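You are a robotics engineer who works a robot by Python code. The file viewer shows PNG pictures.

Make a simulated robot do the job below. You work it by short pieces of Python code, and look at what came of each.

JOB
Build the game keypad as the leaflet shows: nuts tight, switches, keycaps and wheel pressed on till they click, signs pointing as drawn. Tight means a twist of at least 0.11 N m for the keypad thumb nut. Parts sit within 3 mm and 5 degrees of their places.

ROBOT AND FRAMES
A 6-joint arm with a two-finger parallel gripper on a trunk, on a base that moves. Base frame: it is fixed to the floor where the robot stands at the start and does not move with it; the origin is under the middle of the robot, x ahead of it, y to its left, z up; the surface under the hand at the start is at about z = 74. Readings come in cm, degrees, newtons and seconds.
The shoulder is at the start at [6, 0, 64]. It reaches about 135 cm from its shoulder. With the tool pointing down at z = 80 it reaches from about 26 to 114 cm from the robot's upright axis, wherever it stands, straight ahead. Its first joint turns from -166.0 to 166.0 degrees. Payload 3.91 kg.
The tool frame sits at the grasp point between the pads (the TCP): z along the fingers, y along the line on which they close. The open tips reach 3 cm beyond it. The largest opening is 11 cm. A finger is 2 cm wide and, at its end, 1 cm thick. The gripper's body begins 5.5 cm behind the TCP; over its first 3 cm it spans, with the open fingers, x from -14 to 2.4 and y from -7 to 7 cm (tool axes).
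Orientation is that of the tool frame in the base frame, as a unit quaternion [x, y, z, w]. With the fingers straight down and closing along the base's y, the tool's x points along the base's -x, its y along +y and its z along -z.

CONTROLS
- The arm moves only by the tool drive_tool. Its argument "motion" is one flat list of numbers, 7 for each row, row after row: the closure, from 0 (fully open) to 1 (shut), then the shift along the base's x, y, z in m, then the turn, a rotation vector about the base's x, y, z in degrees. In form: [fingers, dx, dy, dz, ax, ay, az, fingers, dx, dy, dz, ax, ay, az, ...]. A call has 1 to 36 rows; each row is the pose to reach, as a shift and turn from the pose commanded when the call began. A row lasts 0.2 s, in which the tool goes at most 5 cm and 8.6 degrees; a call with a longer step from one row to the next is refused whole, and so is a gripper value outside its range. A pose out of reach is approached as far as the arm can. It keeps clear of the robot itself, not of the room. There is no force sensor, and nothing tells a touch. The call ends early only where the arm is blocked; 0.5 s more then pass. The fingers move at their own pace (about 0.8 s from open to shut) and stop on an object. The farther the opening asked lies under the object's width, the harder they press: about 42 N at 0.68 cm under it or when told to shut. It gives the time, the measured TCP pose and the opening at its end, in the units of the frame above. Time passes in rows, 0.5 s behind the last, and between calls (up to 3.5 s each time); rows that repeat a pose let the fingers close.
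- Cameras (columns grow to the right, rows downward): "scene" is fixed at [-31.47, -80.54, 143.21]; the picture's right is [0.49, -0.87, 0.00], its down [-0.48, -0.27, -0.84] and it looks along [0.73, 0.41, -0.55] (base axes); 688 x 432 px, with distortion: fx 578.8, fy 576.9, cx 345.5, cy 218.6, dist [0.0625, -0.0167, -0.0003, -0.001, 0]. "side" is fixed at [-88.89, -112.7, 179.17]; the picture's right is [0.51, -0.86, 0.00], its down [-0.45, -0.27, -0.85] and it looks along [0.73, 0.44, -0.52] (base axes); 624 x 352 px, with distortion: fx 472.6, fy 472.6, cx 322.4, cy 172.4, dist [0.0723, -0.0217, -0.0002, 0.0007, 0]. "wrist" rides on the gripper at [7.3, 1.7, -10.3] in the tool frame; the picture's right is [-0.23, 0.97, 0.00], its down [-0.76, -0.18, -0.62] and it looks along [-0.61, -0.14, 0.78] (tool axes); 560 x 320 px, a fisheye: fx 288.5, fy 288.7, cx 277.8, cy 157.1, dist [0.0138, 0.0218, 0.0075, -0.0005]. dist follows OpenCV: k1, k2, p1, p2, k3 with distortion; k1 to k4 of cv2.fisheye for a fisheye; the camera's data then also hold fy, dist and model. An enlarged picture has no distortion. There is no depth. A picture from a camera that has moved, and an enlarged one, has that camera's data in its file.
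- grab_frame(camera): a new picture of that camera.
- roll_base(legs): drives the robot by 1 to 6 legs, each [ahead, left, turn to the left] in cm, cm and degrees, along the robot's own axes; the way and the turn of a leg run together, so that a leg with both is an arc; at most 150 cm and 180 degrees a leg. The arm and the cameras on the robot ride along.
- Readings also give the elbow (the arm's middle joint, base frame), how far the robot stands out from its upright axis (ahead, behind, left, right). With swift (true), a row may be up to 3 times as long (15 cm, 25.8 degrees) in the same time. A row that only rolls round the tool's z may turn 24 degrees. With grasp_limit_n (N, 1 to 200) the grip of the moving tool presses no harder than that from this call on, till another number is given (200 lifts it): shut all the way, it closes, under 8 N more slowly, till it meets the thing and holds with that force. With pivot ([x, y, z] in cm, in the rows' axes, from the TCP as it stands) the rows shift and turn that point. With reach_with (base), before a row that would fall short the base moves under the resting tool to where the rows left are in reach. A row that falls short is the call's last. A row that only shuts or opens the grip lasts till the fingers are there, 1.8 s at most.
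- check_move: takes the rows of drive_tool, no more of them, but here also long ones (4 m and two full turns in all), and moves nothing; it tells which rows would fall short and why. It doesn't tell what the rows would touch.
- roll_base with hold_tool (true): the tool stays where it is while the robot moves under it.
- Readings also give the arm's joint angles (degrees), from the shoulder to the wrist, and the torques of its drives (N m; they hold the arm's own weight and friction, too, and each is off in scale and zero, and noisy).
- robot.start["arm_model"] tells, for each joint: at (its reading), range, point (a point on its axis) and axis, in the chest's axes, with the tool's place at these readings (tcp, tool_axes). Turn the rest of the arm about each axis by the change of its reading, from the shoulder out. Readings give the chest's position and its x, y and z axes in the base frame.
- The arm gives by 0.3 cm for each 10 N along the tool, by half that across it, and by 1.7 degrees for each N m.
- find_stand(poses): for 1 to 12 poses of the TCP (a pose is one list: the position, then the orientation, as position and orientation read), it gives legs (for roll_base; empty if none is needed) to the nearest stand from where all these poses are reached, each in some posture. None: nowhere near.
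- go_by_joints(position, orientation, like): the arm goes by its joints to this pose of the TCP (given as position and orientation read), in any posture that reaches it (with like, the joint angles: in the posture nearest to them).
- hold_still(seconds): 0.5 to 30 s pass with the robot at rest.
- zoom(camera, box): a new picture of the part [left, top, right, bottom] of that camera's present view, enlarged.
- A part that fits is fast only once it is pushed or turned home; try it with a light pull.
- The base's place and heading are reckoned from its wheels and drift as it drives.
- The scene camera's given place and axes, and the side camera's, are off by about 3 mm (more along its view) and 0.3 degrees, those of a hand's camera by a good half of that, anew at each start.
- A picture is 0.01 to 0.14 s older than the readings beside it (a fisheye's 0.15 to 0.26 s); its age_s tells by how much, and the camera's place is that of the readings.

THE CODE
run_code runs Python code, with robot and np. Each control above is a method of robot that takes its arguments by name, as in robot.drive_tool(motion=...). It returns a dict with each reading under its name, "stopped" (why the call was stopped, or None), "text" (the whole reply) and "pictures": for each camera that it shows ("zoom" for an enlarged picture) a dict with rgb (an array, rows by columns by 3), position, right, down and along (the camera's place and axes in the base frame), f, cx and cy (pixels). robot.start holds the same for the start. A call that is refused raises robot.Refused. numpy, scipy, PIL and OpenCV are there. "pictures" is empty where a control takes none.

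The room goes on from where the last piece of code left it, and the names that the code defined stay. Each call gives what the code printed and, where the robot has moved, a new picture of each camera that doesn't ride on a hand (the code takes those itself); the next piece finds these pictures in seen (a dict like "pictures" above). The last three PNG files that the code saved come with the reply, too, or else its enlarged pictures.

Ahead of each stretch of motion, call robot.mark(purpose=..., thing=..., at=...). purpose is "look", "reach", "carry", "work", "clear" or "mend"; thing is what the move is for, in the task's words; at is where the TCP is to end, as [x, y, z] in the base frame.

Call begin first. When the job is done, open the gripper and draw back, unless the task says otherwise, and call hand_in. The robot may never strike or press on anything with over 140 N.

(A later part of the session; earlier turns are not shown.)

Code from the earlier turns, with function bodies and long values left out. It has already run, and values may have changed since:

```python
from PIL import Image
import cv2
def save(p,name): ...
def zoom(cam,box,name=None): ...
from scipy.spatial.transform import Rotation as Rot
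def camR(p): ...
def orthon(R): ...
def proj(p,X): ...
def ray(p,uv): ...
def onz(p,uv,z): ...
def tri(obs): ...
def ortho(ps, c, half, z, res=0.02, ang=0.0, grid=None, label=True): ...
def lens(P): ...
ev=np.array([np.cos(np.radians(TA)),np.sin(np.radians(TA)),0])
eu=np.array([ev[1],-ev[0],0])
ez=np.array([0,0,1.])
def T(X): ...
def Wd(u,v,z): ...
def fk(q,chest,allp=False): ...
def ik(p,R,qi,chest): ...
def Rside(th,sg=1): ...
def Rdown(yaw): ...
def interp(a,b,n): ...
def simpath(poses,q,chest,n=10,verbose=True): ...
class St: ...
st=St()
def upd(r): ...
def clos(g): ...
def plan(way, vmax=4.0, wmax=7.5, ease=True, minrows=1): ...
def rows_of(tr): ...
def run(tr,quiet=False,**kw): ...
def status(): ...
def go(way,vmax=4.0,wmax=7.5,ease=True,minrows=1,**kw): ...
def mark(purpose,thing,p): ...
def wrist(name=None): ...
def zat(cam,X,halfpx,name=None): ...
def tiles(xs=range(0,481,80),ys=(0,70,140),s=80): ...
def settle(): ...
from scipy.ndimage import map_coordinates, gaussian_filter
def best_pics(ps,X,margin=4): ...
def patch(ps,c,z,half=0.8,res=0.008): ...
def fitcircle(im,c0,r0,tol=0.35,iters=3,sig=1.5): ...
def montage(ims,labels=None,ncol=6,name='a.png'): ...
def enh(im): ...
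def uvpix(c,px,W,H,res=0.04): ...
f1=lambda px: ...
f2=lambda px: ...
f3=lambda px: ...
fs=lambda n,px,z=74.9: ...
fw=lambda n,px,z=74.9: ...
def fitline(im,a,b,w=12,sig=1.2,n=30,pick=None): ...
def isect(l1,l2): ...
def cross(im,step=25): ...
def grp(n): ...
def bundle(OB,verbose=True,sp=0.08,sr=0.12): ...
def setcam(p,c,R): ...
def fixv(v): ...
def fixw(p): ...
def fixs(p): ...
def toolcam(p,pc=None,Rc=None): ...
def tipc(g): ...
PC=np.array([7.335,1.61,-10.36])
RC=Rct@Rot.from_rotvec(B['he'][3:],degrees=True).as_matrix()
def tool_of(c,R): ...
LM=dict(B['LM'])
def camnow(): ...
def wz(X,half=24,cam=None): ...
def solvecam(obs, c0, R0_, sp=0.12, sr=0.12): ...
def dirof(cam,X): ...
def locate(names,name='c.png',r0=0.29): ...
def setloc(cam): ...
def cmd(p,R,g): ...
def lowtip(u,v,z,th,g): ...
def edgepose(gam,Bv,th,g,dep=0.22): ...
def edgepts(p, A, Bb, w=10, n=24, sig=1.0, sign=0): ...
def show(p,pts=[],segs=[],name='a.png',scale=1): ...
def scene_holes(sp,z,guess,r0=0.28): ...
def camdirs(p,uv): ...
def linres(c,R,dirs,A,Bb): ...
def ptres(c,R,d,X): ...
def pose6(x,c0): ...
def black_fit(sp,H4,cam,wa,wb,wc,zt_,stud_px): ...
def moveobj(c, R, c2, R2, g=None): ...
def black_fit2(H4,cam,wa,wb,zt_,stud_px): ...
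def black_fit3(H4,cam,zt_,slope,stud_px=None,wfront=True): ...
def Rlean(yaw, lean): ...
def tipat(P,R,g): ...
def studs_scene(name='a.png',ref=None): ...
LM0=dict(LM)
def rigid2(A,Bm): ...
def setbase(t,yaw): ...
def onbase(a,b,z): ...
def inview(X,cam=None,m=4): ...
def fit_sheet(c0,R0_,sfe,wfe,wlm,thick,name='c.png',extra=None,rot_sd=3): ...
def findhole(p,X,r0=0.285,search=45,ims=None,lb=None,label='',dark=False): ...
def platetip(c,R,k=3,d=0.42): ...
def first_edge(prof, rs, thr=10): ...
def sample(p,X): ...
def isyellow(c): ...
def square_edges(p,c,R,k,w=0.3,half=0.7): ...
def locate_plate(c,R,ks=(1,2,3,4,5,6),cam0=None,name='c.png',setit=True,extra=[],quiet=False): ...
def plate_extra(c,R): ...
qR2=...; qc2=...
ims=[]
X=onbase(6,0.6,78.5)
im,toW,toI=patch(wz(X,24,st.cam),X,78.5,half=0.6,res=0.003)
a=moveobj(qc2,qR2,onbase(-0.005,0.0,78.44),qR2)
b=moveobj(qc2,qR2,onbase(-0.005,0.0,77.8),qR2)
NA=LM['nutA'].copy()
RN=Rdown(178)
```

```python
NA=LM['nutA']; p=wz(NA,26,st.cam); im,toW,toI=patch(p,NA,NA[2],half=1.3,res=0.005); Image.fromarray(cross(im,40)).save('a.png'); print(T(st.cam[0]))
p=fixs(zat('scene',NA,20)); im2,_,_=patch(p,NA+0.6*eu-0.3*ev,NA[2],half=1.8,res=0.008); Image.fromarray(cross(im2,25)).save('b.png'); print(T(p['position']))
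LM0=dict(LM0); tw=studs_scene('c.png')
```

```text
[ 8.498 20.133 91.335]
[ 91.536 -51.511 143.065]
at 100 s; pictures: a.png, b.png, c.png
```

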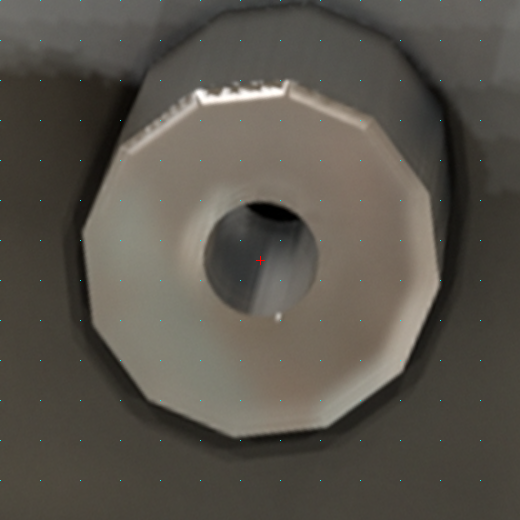

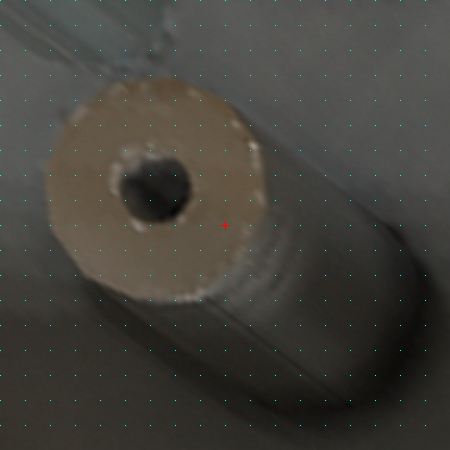

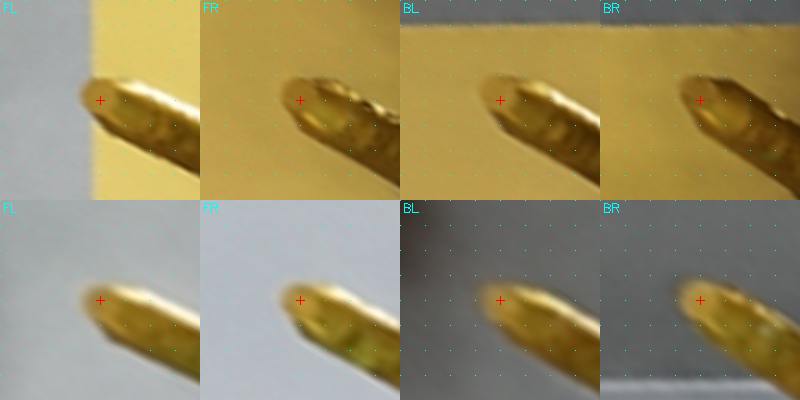

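```python
setbase(st.bt+[0,0.02],st.byaw)
ZP=77.17
def pcam():
    return setcam(st.wf,*st.cam)
st.roff=np.array([0.1,0.1,0.2])
RN=Rdown(157.1)
go([tipat(np.r_[NA[:2],75.2],RN,2.7)],vmax=1.2)
run([(st.cp,st.cR,0)]*2,grasp_limit_n=10)
S_=LM['stBL']; RN2=Rdown(190)
mark('carry','thumb nut',np.r_[S_[:2],81.0])
go([(st.cp+3.8*ez,st.cR,0),tipat(np.r_[S_[:2],79.6]+1.5*eu+1.0*ev,Rdown(185),0),tipat(np.r_[S_[:2],78.75],RN2,0)],vmax=3)
settle(); status(); save(st.wf,'a.png')
cam=locate_plate(onbase(0,0,ZP),st.bR)
zoom('wrist',[240,70,320,150],'b.png')
```

```text
t 101.7 tcp [ 6.47  12.536 78.2  ] err [-0.054 -0.149  0.25 ] rot err [0.1   0.1   0.155] gap 2.7 q [  12.3   22.1   92.1    0.1   65.7 -146.5] tq [  1.91 -38.09 -12.68   0.44  -0.14  -0.02]
t 103.2 tcp [ 6.45  12.506 78.21 ] err [-0.074 -0.179  0.26 ] rot err [-0.05   0.039  0.049] gap 1.75 q [  12.2   22.    92.1   -0.1   65.7 -146.4] tq [  1.37 -39.49 -12.48   0.34  -0.1   -0.02]
t 105.4 tcp [-5.627  4.65  82.04 ] err [ 0.102 -0.18   0.54 ] rot err [-0.228  0.253  0.192] gap 1.75 q [   1.8   17.    95.2   -0.5   67.6 -168.8] tq [  2.01 -34.76 -13.43   0.4   -0.05   0.01]
t 105.9 tcp [-5.631  4.659 82.03 ] err [ 0.098 -0.171  0.53 ] rot err [-0.228  0.253  0.192] gap 1.75 q [   1.8   17.    95.2   -0.4   67.6 -168.8] tq [  1.21 -35.22 -12.62   0.28  -0.06  -0.05]
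edges 17 rms 0.011 bad [] corr [ 0.035 -0.106 -0.25   0.036  0.073  0.112]
actual tcp [-5.604  4.759 82.002] off uvz [ 0.126 -0.07   0.501] rot off uvz [-0.087 -0.436  0.206]
at 106 s; pictures: scene, side, a.png, c.png, b.png
```

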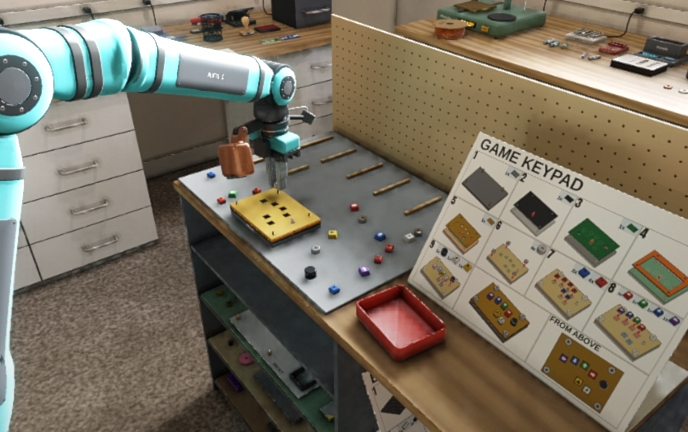

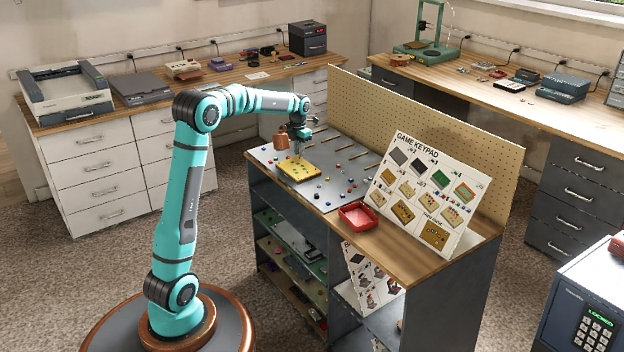

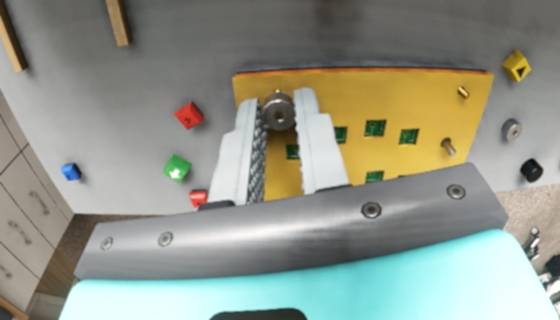

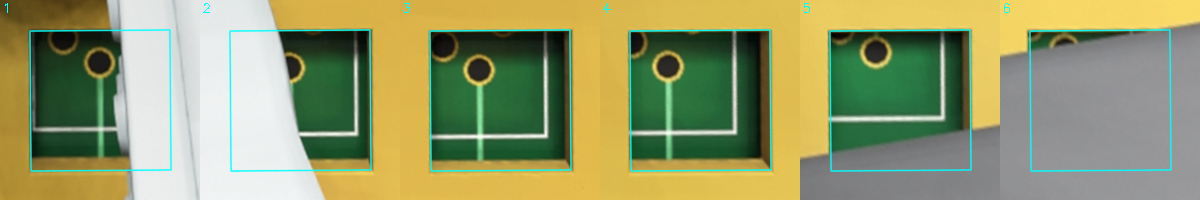

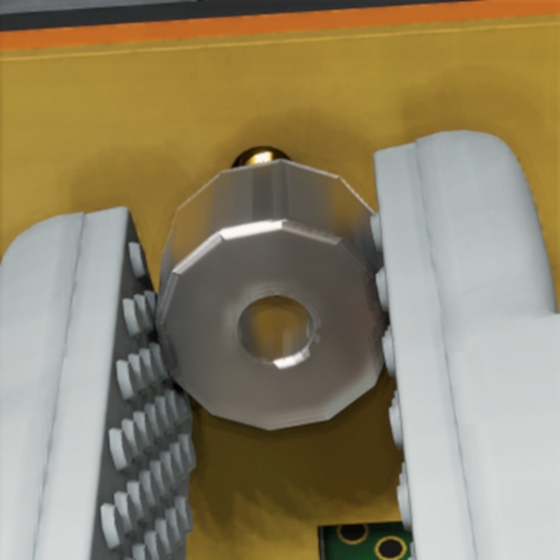

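```python
ZP=77.35
cam=locate_plate(onbase(0,0,ZP),st.bR)
def held_patch(z,c=(0,0),half=1.3,res=0.005,box=(235,65,325,155)):
    p=setcam(zoom('wrist',box),PC,RC)
    n=int(2*half/res); a=(np.arange(n)-n/2)*res; yy,xx=np.meshgrid(a,-a)   # image up = tool +x, right = tool +y
    X=np.stack([c[0]+xx,c[1]+yy,np.full_like(xx,z)],-1); uv=proj(p,X).astype(np.float32)
    im=cv2.remap(np.ascontiguousarray(p['rgb']).astype(np.uint8),uv[...,0],uv[...,1],cv2.INTER_CUBIC)
    return im,(lambda u,v:np.array([c[0]+(n/2-v)*res,c[1]+(u-n/2)*res,z]))
def held_nut(z=2.23,name='a.png'):
    im,tw_=held_patch(z); cc,rr,e=fitcircle(im,(260,260),57,tol=0.6,iters=5,sig=2); c2,r2,e2=fitcircle(im,cc,176,tol=0.12,iters=3,sig=2)
    im=im.copy(); cv2.circle(im,(int(cc[0]*16),int(cc[1]*16)),int(rr*16),(255,0,0),1,cv2.LINE_AA,4); cv2.circle(im,(int(c2[0]*16),int(c2[1]*16)),int(r2*16),(0,255,0),1,cv2.LINE_AA,4)
    if name: Image.fromarray(cross(im,40)).save(name)
    print('hole',tw_(*cc),rr*.005,e,'outline',tw_(*c2),r2*.005,e2); return tw_(*cc),tw_(*c2)
h1,h2=held_nut()
ims=[]
for X in (LM['stBR'],onbase(6,0.6,78.6),np.r_[LM['stBL'][:2],ZP]):
    im,toW,toI=patch(wz(X,24,st.cam),X,X[2],half=0.8,res=0.004); ims.append(cross(im,25))
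montage(ims,None,3,'b.png')
```

```text
edges 17 rms 0.012 bad [] corr [ 0.036 -0.105 -0.082  0.045  0.101  0.136]
actual tcp [-5.602  4.754 82.173] off uvz [ 0.127 -0.075  0.673] rot off uvz [-0.116 -0.439  0.23 ]
hole [0.142 0.004 2.23 ] 0.2756018643431507 0.9494575661110076 outline [0.142 0.003 2.23 ] 0.8816108271710265 2.348103040330571
at 106 s; pictures: c.png, a.png, b.png
```

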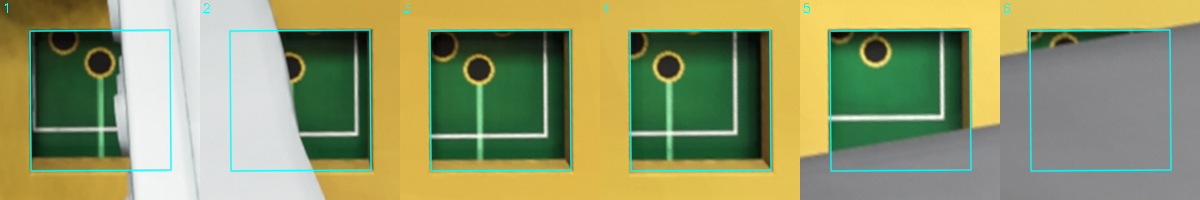

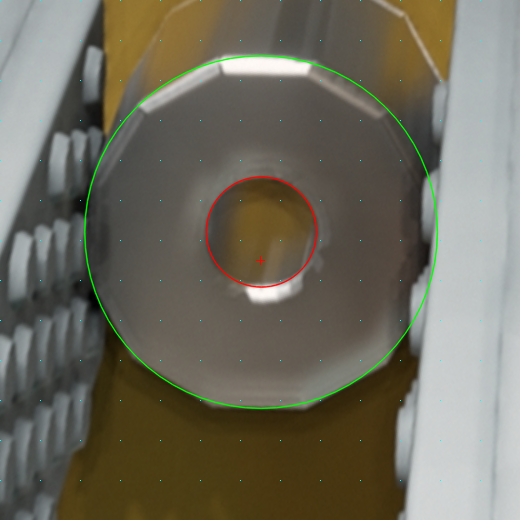

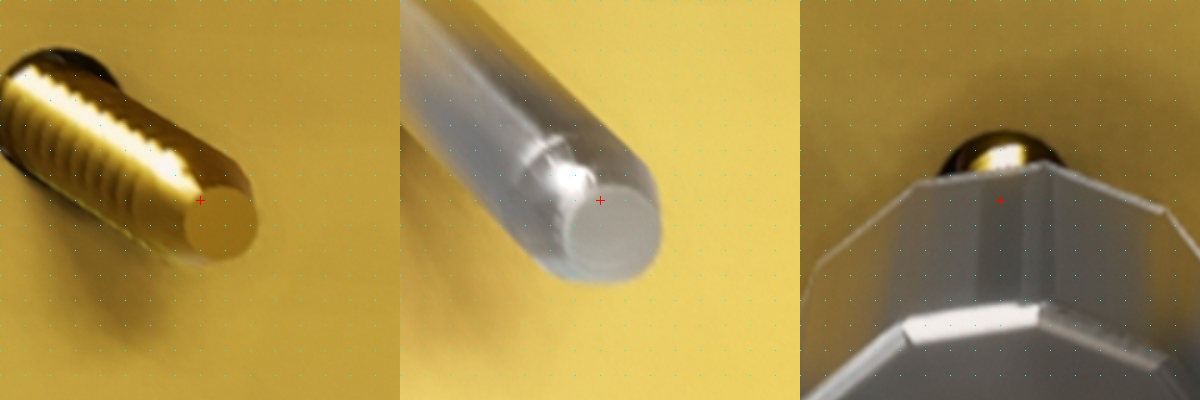

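```python
ZP=77.27
cam=locate_plate(onbase(0,0,ZP),st.bR,quiet=True,name=None)
nh=np.array([0.13,0,3.23])
def nutpose(n,z,yaw,g=0,nh_=None):
    R=Rdown(yaw); X=np.r_[LM['st'+n][:2],z]-0.02*ev; return cmd(X-R@(nh if nh_ is None else nh_),R,g)
st.roff=st.roff*np.array([0.5,0.5,1])
run([nutpose('BL',z,190) for z in (78.55,78.3,78.1,77.95,77.85)])
settle(); status()
cam=locate_plate(onbase(0,0,ZP),st.bR,name=None)
h1,h2=held_nut()
print('nut bottom',T(st.ap+st.aR@nh)-T(LM['stBL']))
zat('scene',LM['stBL'],25,'b.png')
```

```text
actual tcp [-5.603  4.754 82.09 ] off uvz [ 0.126 -0.076  0.59 ] rot off uvz [-0.119 -0.438  0.245]
t 107.3 tcp [-5.683  4.68  80.79 ] err [ 0.103 -0.103  0.3  ] rot err [0.049 0.114 0.124] gap 1.75 q [   1.9   17.3   96.     0.2   66.4 -169.1] tq [ -0.49 -34.25 -13.43   0.82  -0.35   0.02]
t 107.8 tcp [-5.683  4.68  80.79 ] err [ 0.103 -0.103  0.3  ] rot err [0.049 0.114 0.124] gap 1.75 q [   1.9   17.3   96.     0.2   66.4 -169.1] tq [ -0.97 -33.93 -12.97   0.98  -0.37   0.  ]
edges 13 rms 0.033 bad [((5, 1, 1), np.float64(0.11))] corr [-0.006 -0.04   0.018  0.03  -0.004  0.052]
actual tcp [-5.628  4.727 80.887] off uvz [ 0.158 -0.057  0.397] rot off uvz [-0.202 -0.217  0.299]
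hole [0.11  0.016 2.23 ] 0.2820138606102123 0.339801140034222 outline [0.118 0.004 2.23 ] 0.8785877131336485 2.8106732876777727
nut bottom [ 0.032 -0.009 -0.444]
at 108 s; pictures: scene, side, a.png, b.png
```

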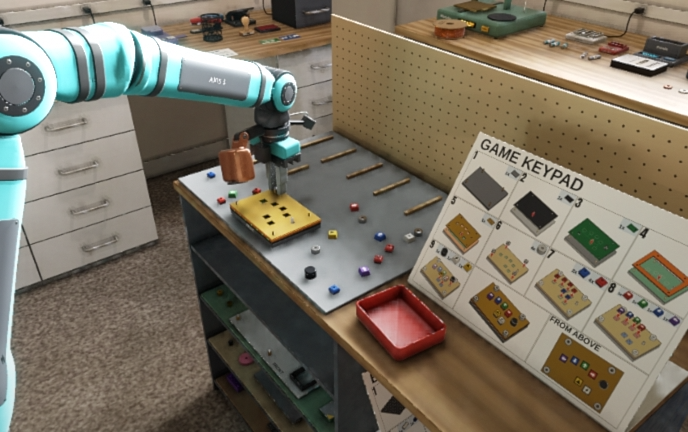

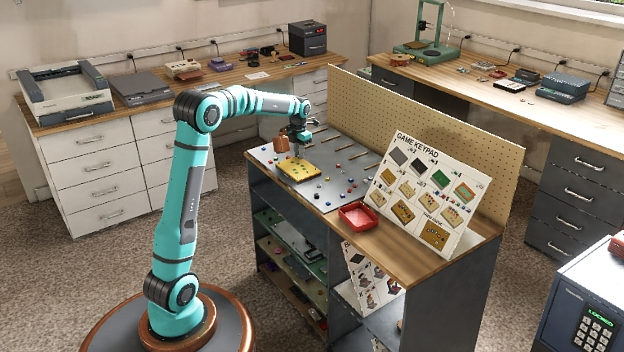

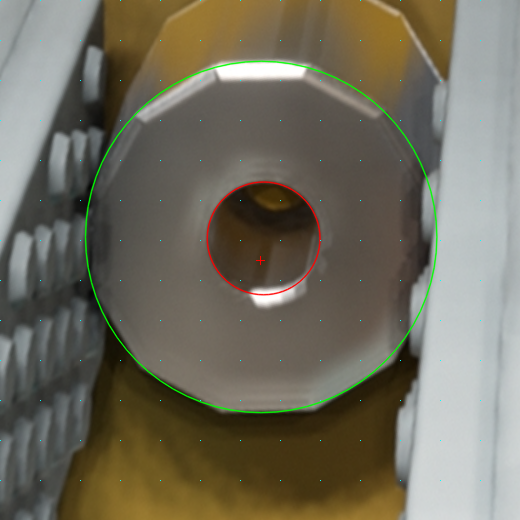

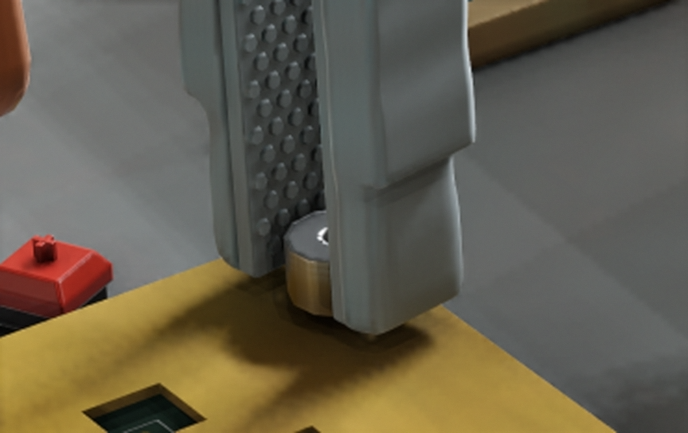

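```python
def spin(deg,dz=0,g=0,ecc=None,step=22,g_end=None):
    # roll round the tool's z (positive = clockwise from above) about the point ecc of the tool
    ecc=np.zeros(3) if ecc is None else np.array([ecc[0],ecc[1],0.])
    n=int(np.ceil(abs(deg)/step))+1
    while True:
        v=np.minimum(1,np.minimum(np.arange(n)+1,n-np.arange(n))/2.0); t=np.cumsum(v)/v.sum()
        if abs(deg)/v.sum()<=step+1: break
        n+=1
    c=st.cp+st.cR@ecc; tr=[]
    for s in t:
        R=st.cR@Rot.from_euler('z',deg*s,degrees=True).as_matrix(); tr.append((c-R@ecc+dz*s*ez,R,g))
    return tr
mark('work','thumb nut',st.cp)
run([(st.cp+0.05*eu-0.15*ez,st.cR,0)],quiet=False)
tr=spin(334,-0.1,0,(0.12,0))
print(len(tr),robot.check_move(motion=rows_of(tr))['text'])
```

```text
t 108.2 tcp [-5.683  4.68  80.79 ] err [ 0.053 -0.103  0.45 ] rot err [0.049 0.114 0.124] gap 1.75 q [   1.9   17.3   96.     0.2   66.4 -169.1] tq [ -0.37 -32.24 -11.71   0.92  -0.51   0.02]
17 would fall short: row 10, 11, 12, 13, 14, 15, 16, 17 (row 10: joint 6 at its end (1 is at the shoulder); short by 0.1 cm and 158.0 degrees; another posture of the arm reaches the last pose; with reach_with the robot looks for a place from which the rows are in reach)
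at 108 s; pictures: scene, side
```

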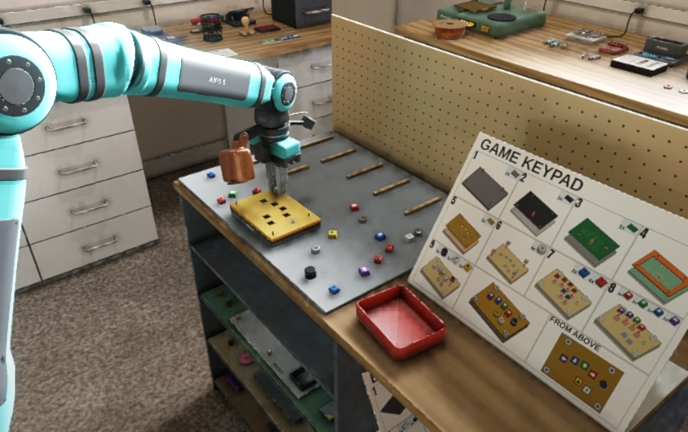

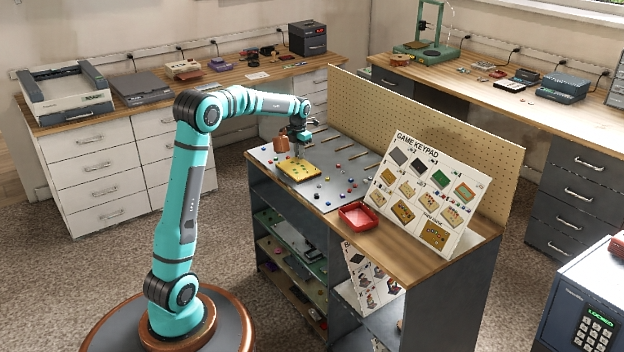

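```python
def rows_of(tr):
    m=[];prev=np.zeros(3)
    for p,R,g in tr:
        rv=Rot.from_matrix(R@st.cR.T).as_rotvec(degrees=True); a=np.linalg.norm(rv)
        if a>1e-6:
            c=[rv*(1+360*k/a) for k in (-1,0,1)]; rv=min(c,key=lambda x:np.linalg.norm(x-prev))
        prev=rv; m+=[clos(g)]+list((p-st.cp)/100)+list(rv)
    return [float(x) for x in m]
t=robot.check_move(motion=rows_of(tr))['text']; print(t)
if 'every row' in t:
    run(tr); settle(); status(); zat('scene',LM['stBL'],25,'b.png'); held_nut()
```

```text
every row is in reach
t 112.3 tcp [-5.621  4.533 80.5  ] err [ 0.065 -0.272  0.26 ] rot err [-0.419  0.228  0.066] gap 1.62 q [  1.8  17.3  96.5  -0.3  66.  165.2] tq [ -1.68 -35.52 -13.12   1.1    0.16   0.05]
t 112.8 tcp [-5.625  4.542 80.5  ] err [ 0.061 -0.263  0.26 ] rot err [-0.419  0.228  0.066] gap 1.62 q [  1.8  17.3  96.4  -0.3  66.  165.2] tq [ -0.5  -35.69 -13.14   1.11   0.06  -0.03]
hole [ 0.073 -0.012  2.23 ] 0.27850283336658893 0.9249940366351552 outline [ 0.072 -0.02   2.23 ] 0.8993164372426469 2.3804039457917696
at 113 s; pictures: scene, side, b.png, a.png
```

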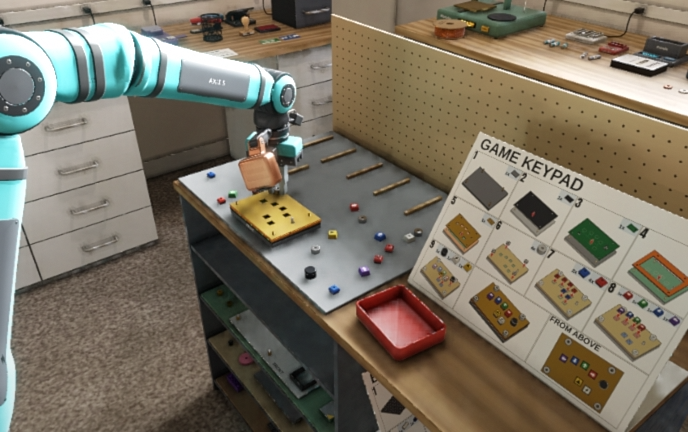

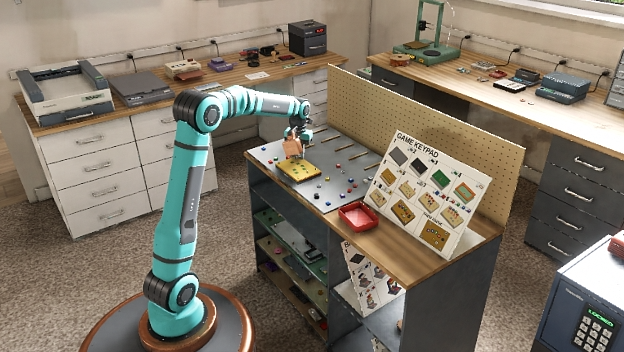

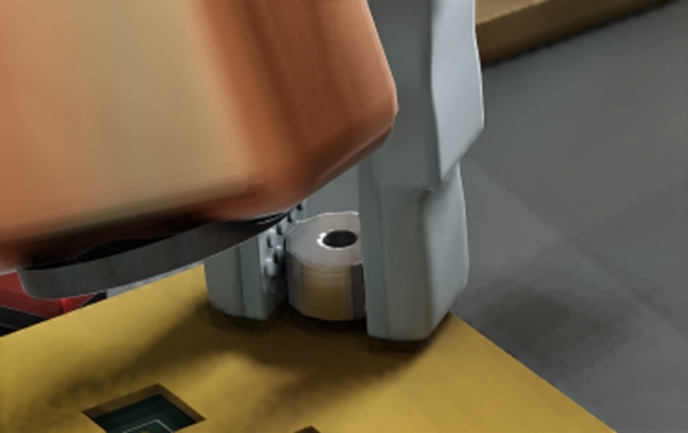

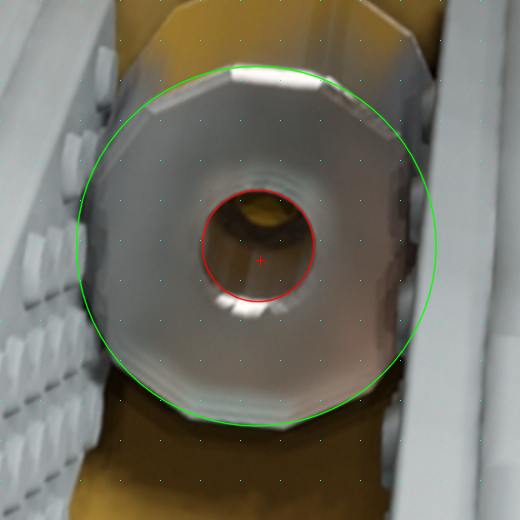

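```python
c_=st.cp+st.cR@[0.16,0,0]+0.05*eu
run([(st.cp,st.cR,2.7)],quiet=True)
tr=spin(-332,0,2.7); n=len(tr); tr=[(st.cp+(c_-st.cp)*min(1,(i+1)/4),R,g) for i,(p,R,g) in enumerate(tr)]
run(tr); settle(); status()
cam=locate_plate(onbase(0,0,ZP),st.bR,name=None)
print('tool axis vs stud',T(st.ap+st.aR@[0,0,2.5])-T(LM['stBL']))
held_nut(st.ap[2]-78.6)
zat('scene',LM['stBL'],25,'b.png')
```

```text
t 117.4 tcp [-5.782  4.812 80.43 ] err [-0.053 -0.122  0.19 ] rot err [-0.095 -0.102 -0.08 ] gap 2.7 q [   1.9   17.5   96.2    0.1   65.8 -166.9] tq [  0.76 -35.18 -12.68   0.3   -0.02   0.04]
t 117.9 tcp [-5.761  4.735 80.62 ] err [-0.031 -0.2    0.38 ] rot err [-0.08   0.012 -0.079] gap 2.7 q [   1.9   17.4   96.2    0.2   65.9 -166.9] tq [  1.04 -35.38 -12.89   0.36  -0.03   0.04]
edges 12 rms 0.008 bad [] corr [ 0.047 -0.     0.005 -0.025 -0.011  0.011]
actual tcp [-5.67   4.818 80.568] off uvz [ 0.06  -0.117  0.328] rot off uvz [-0.005 -0.152  0.094]
tool axis vs stud [ 0.01  -0.036 -0.032]
hole [0.025 0.047 1.968] 0.2794149326580415 0.4553444582704387 outline [0.027 0.05  1.968] 0.8742912836106115 1.4377300544916807
at 118 s; pictures: scene, side, a.png, b.png
```

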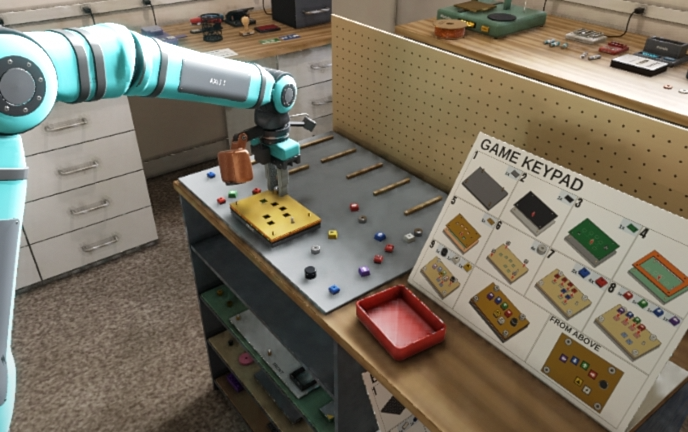

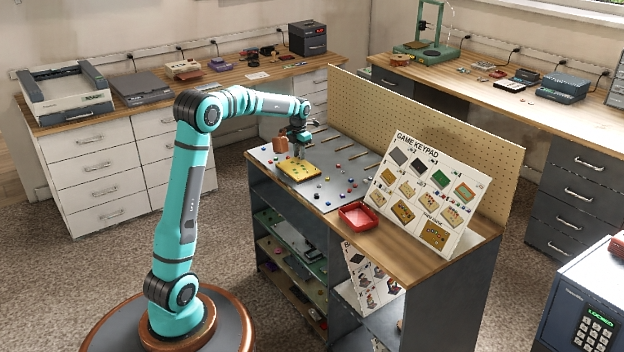

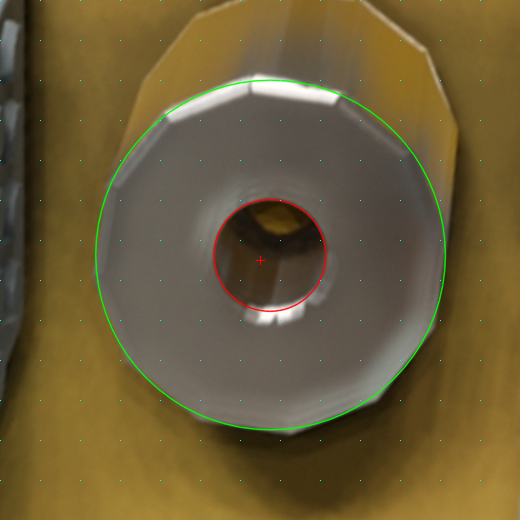

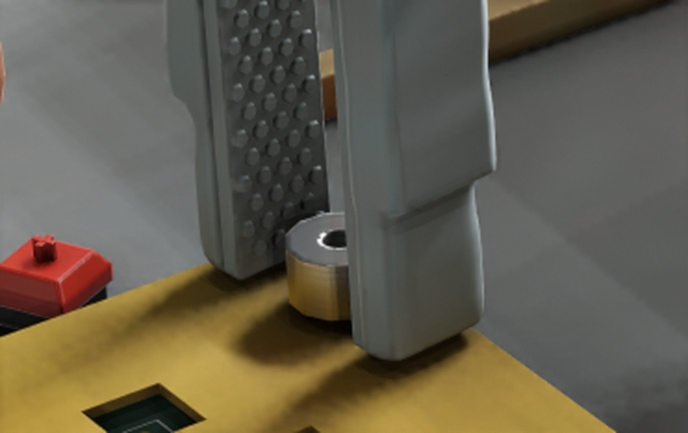

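```python
p=st.cp+st.cR@[0.025,0.04,0]
run([(p,st.cR,2.0),(p,st.cR,0),(p,st.cR,0)],grasp_limit_n=12)
settle(); held_nut(st.ap[2]-78.6,'c.png')
run(spin(335,-0.07,0)); settle(); status(); held_nut(st.ap[2]-78.6); zat('scene',LM['stBL'],25,'b.png')
```

```text
t 119.2 tcp [-5.739  4.787 80.57 ] err [-0.046 -0.178  0.33 ] rot err [-0.163  0.254 -0.079] gap 1.7 q [   1.9   17.6   96.1    0.    66.1 -166.8] tq [ -0.73 -34.05 -12.93   0.9   -0.33   0.07]
hole [-0.035  0.011  1.968] 0.27873125637826496 0.8816076010543767 outline [-0.032  0.014  1.968] 0.8784790450972924 2.4731365057481156
t 123.8 tcp [-5.812  4.778 80.37 ] err [-0.118 -0.186  0.2  ] rot err [-0.302  0.245 -0.264] gap 1.62 q [  1.9  17.6  96.2  -0.1  66.  168.4] tq [ -0.56 -35.33 -13.81   0.84  -0.53   0.01]
t 124.3 tcp [-5.812  4.778 80.37 ] err [-0.118 -0.186  0.2  ] rot err [-0.302  0.245 -0.264] gap 1.62 q [  1.9  17.6  96.2  -0.1  66.1 168.4] tq [ -1.41 -36.26 -13.73   0.98  -0.62   0.01]
hole [-0.023  0.009  1.968] 0.2823056094991906 0.37711802438573727 outline [-0.017  0.011  1.968] 0.87994176162913 2.183696492482653
at 124 s; pictures: scene, side, c.png, a.png, b.png
```

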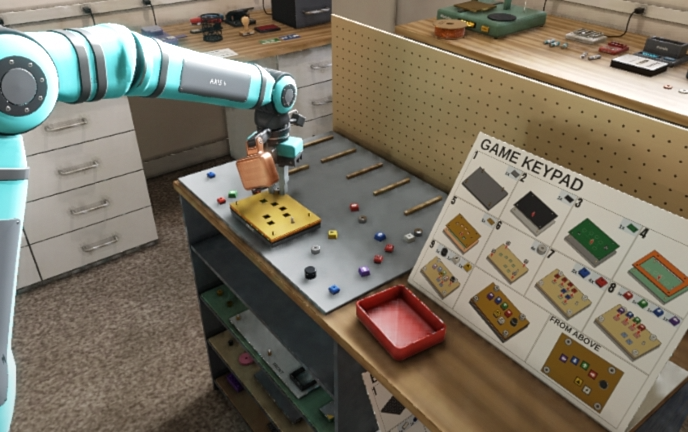

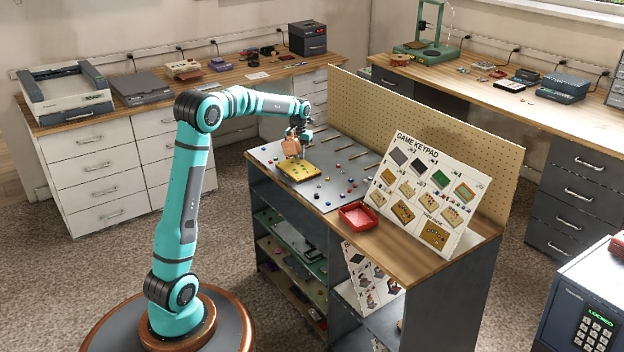

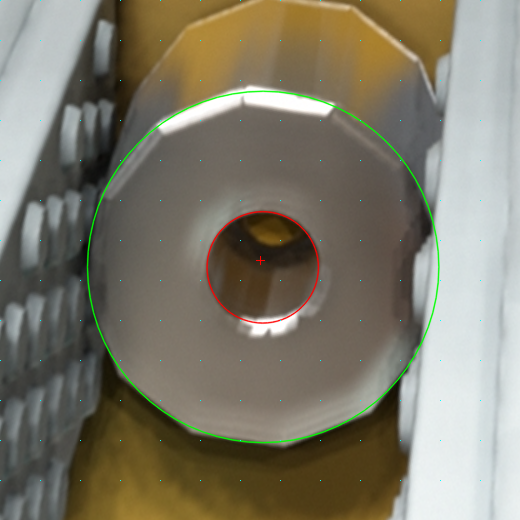

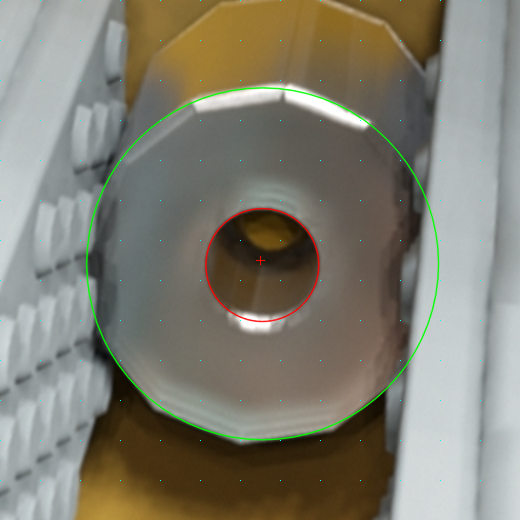

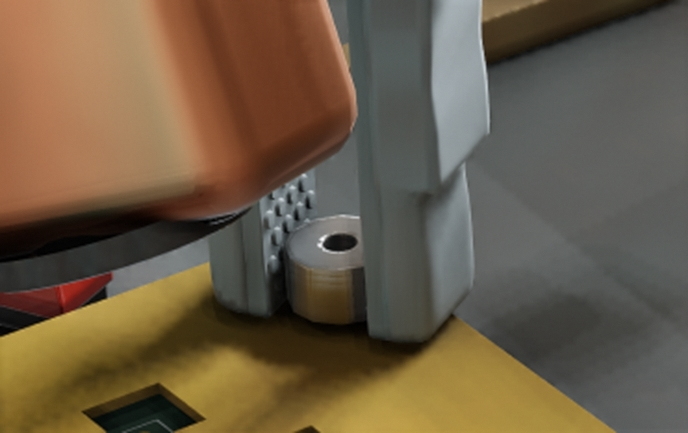

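```python
def regrip_turn(deg=335,dz=-0.07,back=335,lim=12,shift=np.zeros(3),up=0.05,quiet=False):
    tr=[(st.cp,st.cR,2.6)]+spin(-back,up,2.6)
    tr=[(p+shift*min(1,i/4),R,g) for i,(p,R,g) in enumerate(tr)]
    tr[-1]=(tr[-1][0],tr[-1][1],2.2)
    run(tr,quiet=True)
    tr=[(st.cp,st.cR,0)]*2+spin(deg,dz,0)
    return run(tr,quiet=quiet,grasp_limit_n=lim)
def nut_top(n,zg,name='b.png'):
    X=np.r_[LM['st'+n][:2],zg]; p=fixs(zat('scene',X,22)); im,toW,toI=patch(p,X,zg,half=1.3,res=0.008)
    c,r,e=fitcircle(im,(162,162),34,tol=0.45,iters=4); Y=np.r_[toW(*c),zg]; d=Y-p['position']; d/=np.linalg.norm(d)
    h=np.array([d[0],d[1]]); t=((X-p['position'])[:2]@h)/(h@h); Z=p['position']+t*d
    im=im.copy(); cv2.circle(im,(int(c[0]*16),int(c[1]*16)),int(r*16),(255,0,0),1,cv2.LINE_AA,4); Image.fromarray(cross(im)).save(name)
    print('nut top z %.3f lateral %.3f r %.3f e %.2f'%(Z[2],np.linalg.norm((Z-X)[:2]),r*.008,e)); return Z[2]
nut_top('BL',78.5,'c.png')
regrip_turn(shift=0.04*eu); nut_top('BL',78.45,'c.png')
regrip_turn(); settle(); nut_top('BL',78.4,'c.png'); held_nut(2.0); zat('scene',LM['stBL'],25,'b.png')
```

```text
nut top z 78.513 lateral 0.000 r 0.282 e 0.49
t 134.0 tcp [-5.758  4.779 80.31 ] err [-0.104 -0.185  0.16 ] rot err [-0.178  0.14  -0.035] gap 1.62 q [  1.9  17.5  96.3   0.   65.9 168.4] tq [  0.92 -34.24 -14.27   0.24  -0.9    0.08]
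nut top z 78.444 lateral 0.001 r 0.282 e 0.28
t 143.8 tcp [-5.781  4.758 80.28 ] err [-0.128 -0.206  0.15 ] rot err [-0.272 -0.098 -0.15 ] gap 1.64 q [  1.8  17.5  96.3  -0.2  65.7 168.4] tq [ -0.88 -35.8  -13.73   0.98  -0.24   0.1 ]
nut top z 78.366 lateral 0.019 r 0.282 e 0.46
hole [-0.009  0.021  2.   ] 0.28098745169781864 0.26117646201639744 outline [-0.004  0.024  2.   ] 0.8749075259680037 2.4974854932584805
at 144 s; pictures: scene, side, c.png, a.png, b.png
```

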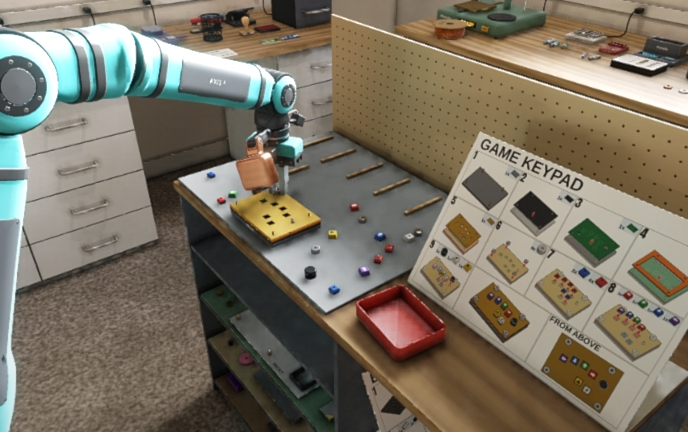

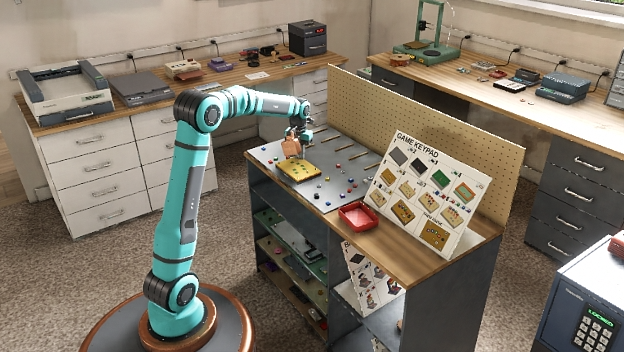

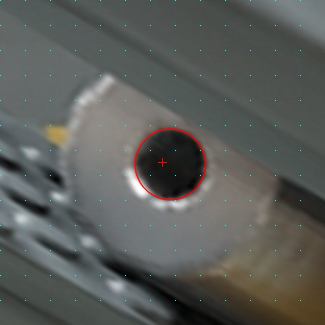

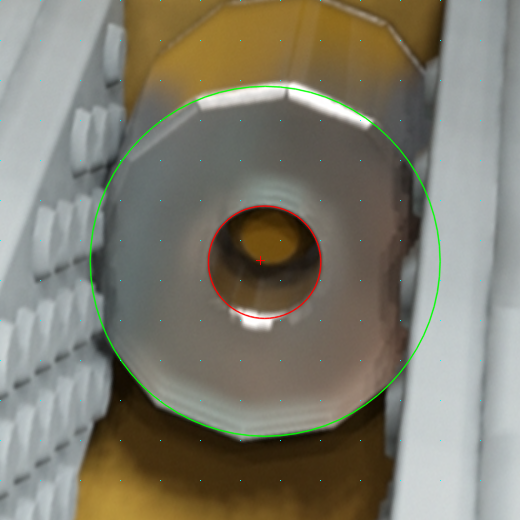

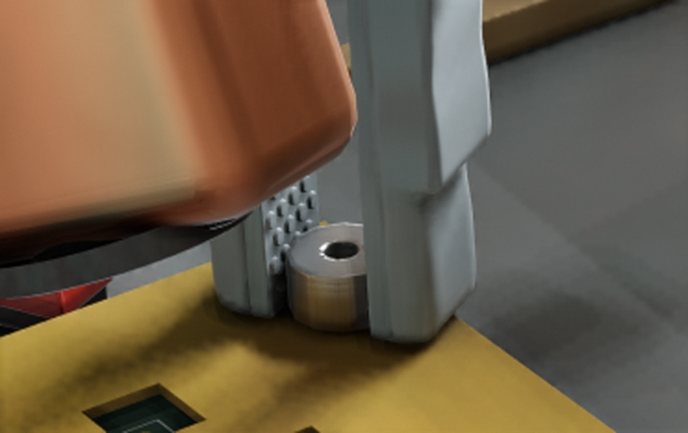

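```python
regrip_turn(shift=0.02*eu); z1=nut_top('BL',78.3,'c.png'); wrist(); held_nut(2.0); zat('scene',LM['stBL'],25,'b.png')
```

```text
t 153.9 tcp [-5.655  4.768 80.17 ] err [-0.022 -0.196  0.06 ] rot err [-0.158 -0.088 -0.15 ] gap 1.7 q [  1.9  17.4  96.4   0.   65.7 168.2] tq [  0.05 -36.31 -12.5    0.78   0.29   0.15]
nut top z 78.315 lateral 0.029 r 0.280 e 0.62
hole [0.077 0.026 2.   ] 0.2800425469224634 0.2970076545300806 outline [0.085 0.024 2.   ] 0.8758865177679571 1.5906952173514526
at 154 s; pictures: scene, side, c.png, a.png, b.png
```

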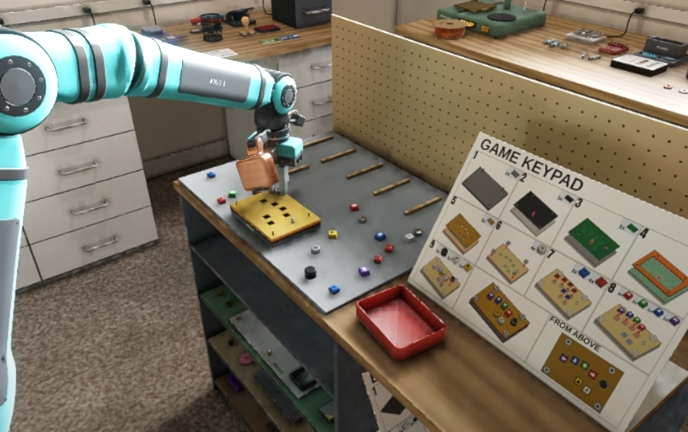

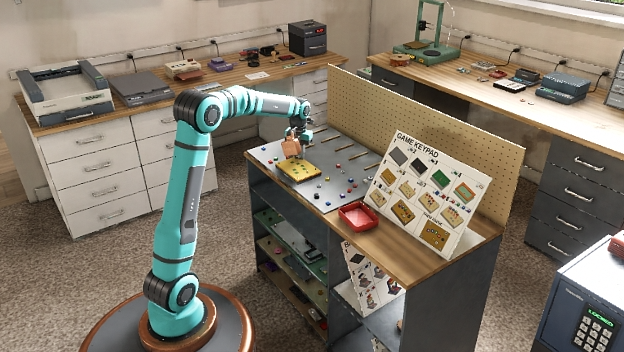

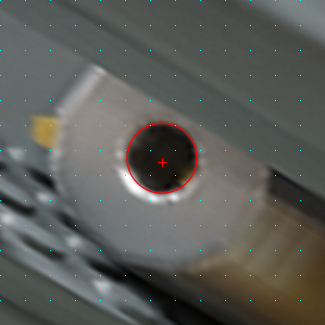

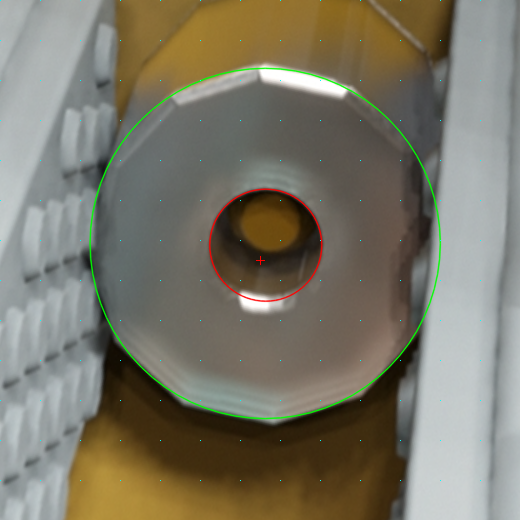

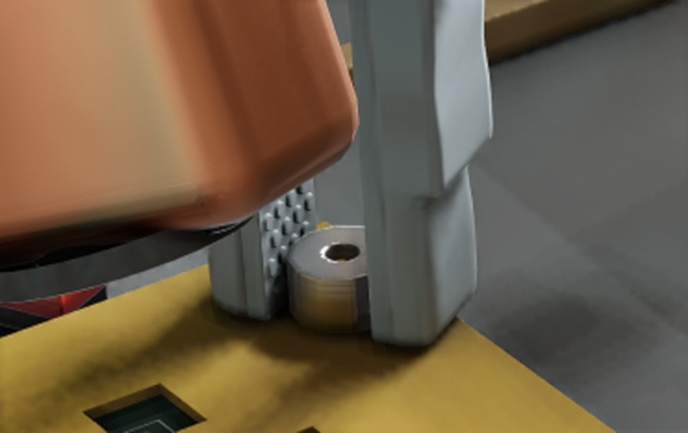

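```python
def twist(n=4):
    v=[]
    for i in range(n): r=robot.hold_still(seconds=0.5); upd(r); v.append(st.tq[6])
    print('twist',v,np.mean(v),'gap',st.gap); return np.mean(v)
twist(4)
SB=zat('scene',Wd(0,-1,77),57,'b.png')
```

```text
twist [np.float64(0.02), np.float64(0.03), np.float64(-0.02), np.float64(0.08)] 0.0275 gap 1.7
at 156 s; pictures: scene, side, b.png
```

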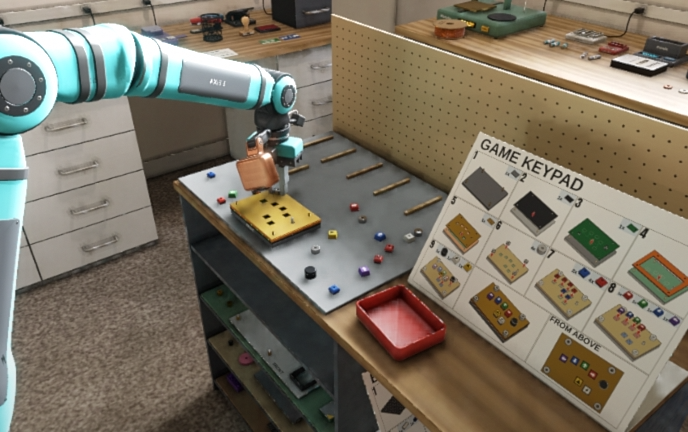

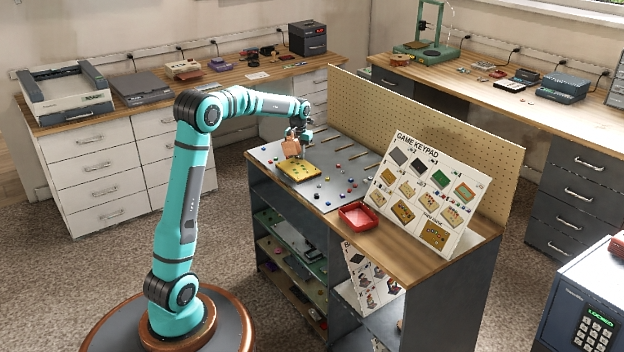

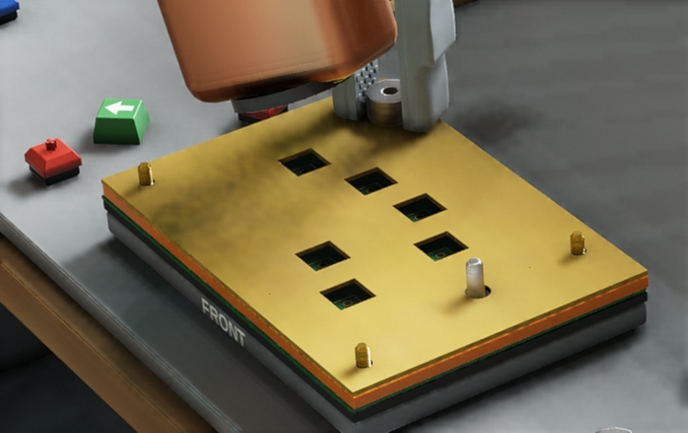

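```python
def nut_angle(z=2.0):
    im,tw_=held_patch(z); cc,rr,e=fitcircle(im,(260,260),57,tol=0.6,iters=5,sig=2)
    f=gaussian_filter(im.astype(float),(1.5,1.5,0)); an=np.radians(np.r_[np.arange(55,125,1.0)]); rs=np.arange(160,190,0.25)
    xs=cc[0]+np.outer(np.cos(an),rs); ys=cc[1]+np.outer(np.sin(an),rs)
    pr=np.stack([map_coordinates(f[...,k],[ys,xs],order=1,mode='nearest') for k in range(3)],-1)
    r=rs[np.linalg.norm(np.gradient(pr,axis=1),axis=-1).argmax(1)]
    best=min(((np.linalg.lstsq(np.c_[1/np.cos(np.radians((np.degrees(an)-ph)%30-15)),np.cos(an),np.sin(an)],r,rcond=None)[1][0],ph) for ph in np.arange(0,30,0.5)))
    return best[1],(best[1]+st.q[6]+st.q[0])%30,round(best[0]/len(an),2)
wrist(); print(nut_angle())
tr=[(st.cp,st.cR,2.6)]+spin(-90,0.1,2.6); tr[-1]=(tr[-1][0],tr[-1][1],2.2); run(tr,quiet=True)
run([(st.cp,st.cR,0)]*2,grasp_limit_n=15,quiet=True); settle(); print('grip',st.gap,st.tq[6],nut_angle())
for i in range(4):
    run([(st.cp,st.cR@Rot.from_euler('z',20,degrees=True).as_matrix(),0)],quiet=True); a=(st.gap,st.tq[6],st.q[6])
    settle(); print(a,'rest',st.gap,st.tq[6],st.q[6],nut_angle())
nut_top('BL',78.3,'c.png'); SB=zat('scene',Wd(0,-1,77),57,'b.png')
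```

```text
(np.float64(27.0), np.float64(17.099999999999994), np.float64(0.05))
grip 1.7 0.09 (np.float64(27.5), np.float64(17.30000000000001), np.float64(0.15))
(1.71, np.float64(-0.02), np.float64(97.8)) rest 1.71 -0.03 97.9 (np.float64(7.5), np.float64(17.400000000000006), np.float64(0.08))
(1.63, np.float64(0.1), np.float64(118.0)) rest 1.63 0.03 118.0 (np.float64(20.5), np.float64(20.5), np.float64(0.09))
(1.68, np.float64(-0.01), np.float64(137.8)) rest 1.68 0.08 138.0 (np.float64(8.0), np.float64(28.0), np.float64(0.06))
(1.65, np.float64(-0.08), np.float64(157.9)) rest 1.65 0.06 158.0 (np.float64(18.0), np.float64(27.900000000000006), np.float64(0.1))
nut top z 78.312 lateral 0.053 r 0.259 e 1.66
at 166 s; pictures: scene, side, c.png, b.png
```

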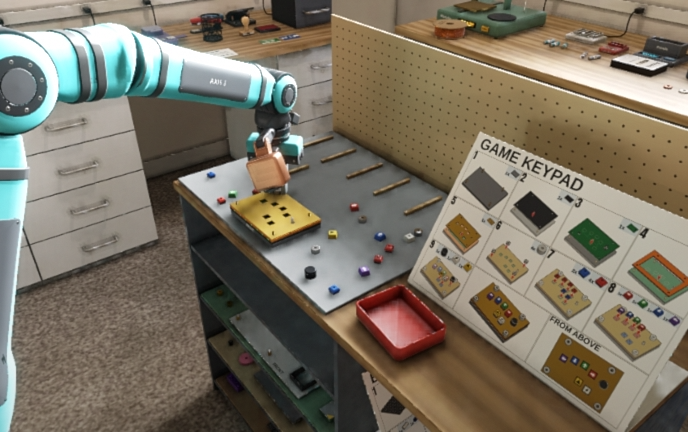

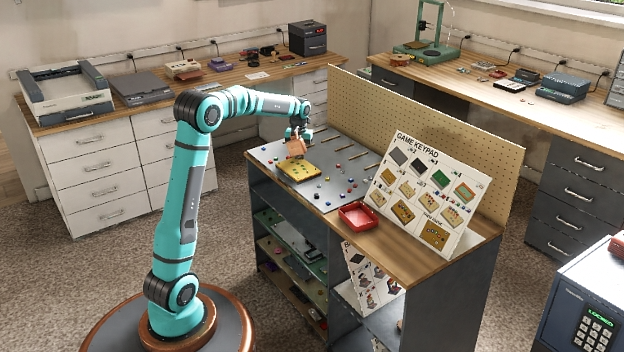

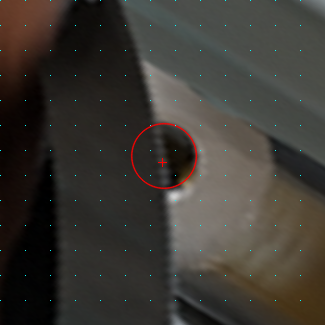

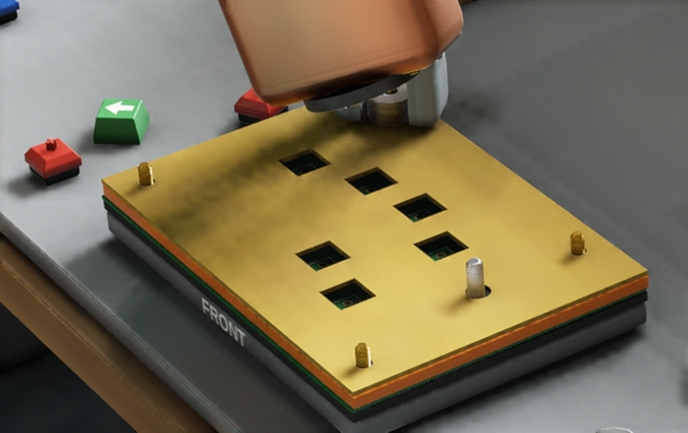

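```python
def creep(degs):
    return [(st.cp,st.cR@Rot.from_euler('z',a,degrees=True).as_matrix(),0) for a in np.cumsum(degs)]
run(creep([1.5,1.2,1,0.7,0.5,0.4,0.3])); twist(3); wrist(); print(nut_angle())
run(creep([1.5,1.2,1,0.7,0.5,0.4,0.3])); twist(3); wrist(); print(nut_angle())
```

```text
t 168.2 tcp [-5.768  4.623 80.47 ] err [-0.134 -0.342  0.26 ] rot err [-0.42   0.225  0.058] gap 1.66 q [  1.9  17.4  96.3  -0.1  66.  163.7] tq [  0.2  -37.28 -12.54   0.43   0.48  -0.09]
twist [np.float64(0.02), np.float64(-0.14), np.float64(-0.17)] -0.09666666666666668 gap 1.66
(np.float64(12.5), np.float64(28.200000000000017), np.float64(0.06))
t 171.3 tcp [-5.776  4.641 80.47 ] err [-0.142 -0.323  0.26 ] rot err [-0.082  0.377  0.471] gap 1.62 q [  2.   17.6  96.1   0.1  66.2 168.8] tq [  0.68 -34.15 -13.97   0.18  -0.99  -0.03]
twist [np.float64(0.04), np.float64(0.1), np.float64(0.01)] 0.05000000000000001 gap 1.62
(np.float64(7.0), np.float64(27.900000000000006), np.float64(0.07))
at 173 s; pictures: scene, side, 577_zoom.png, 583_zoom.png
```

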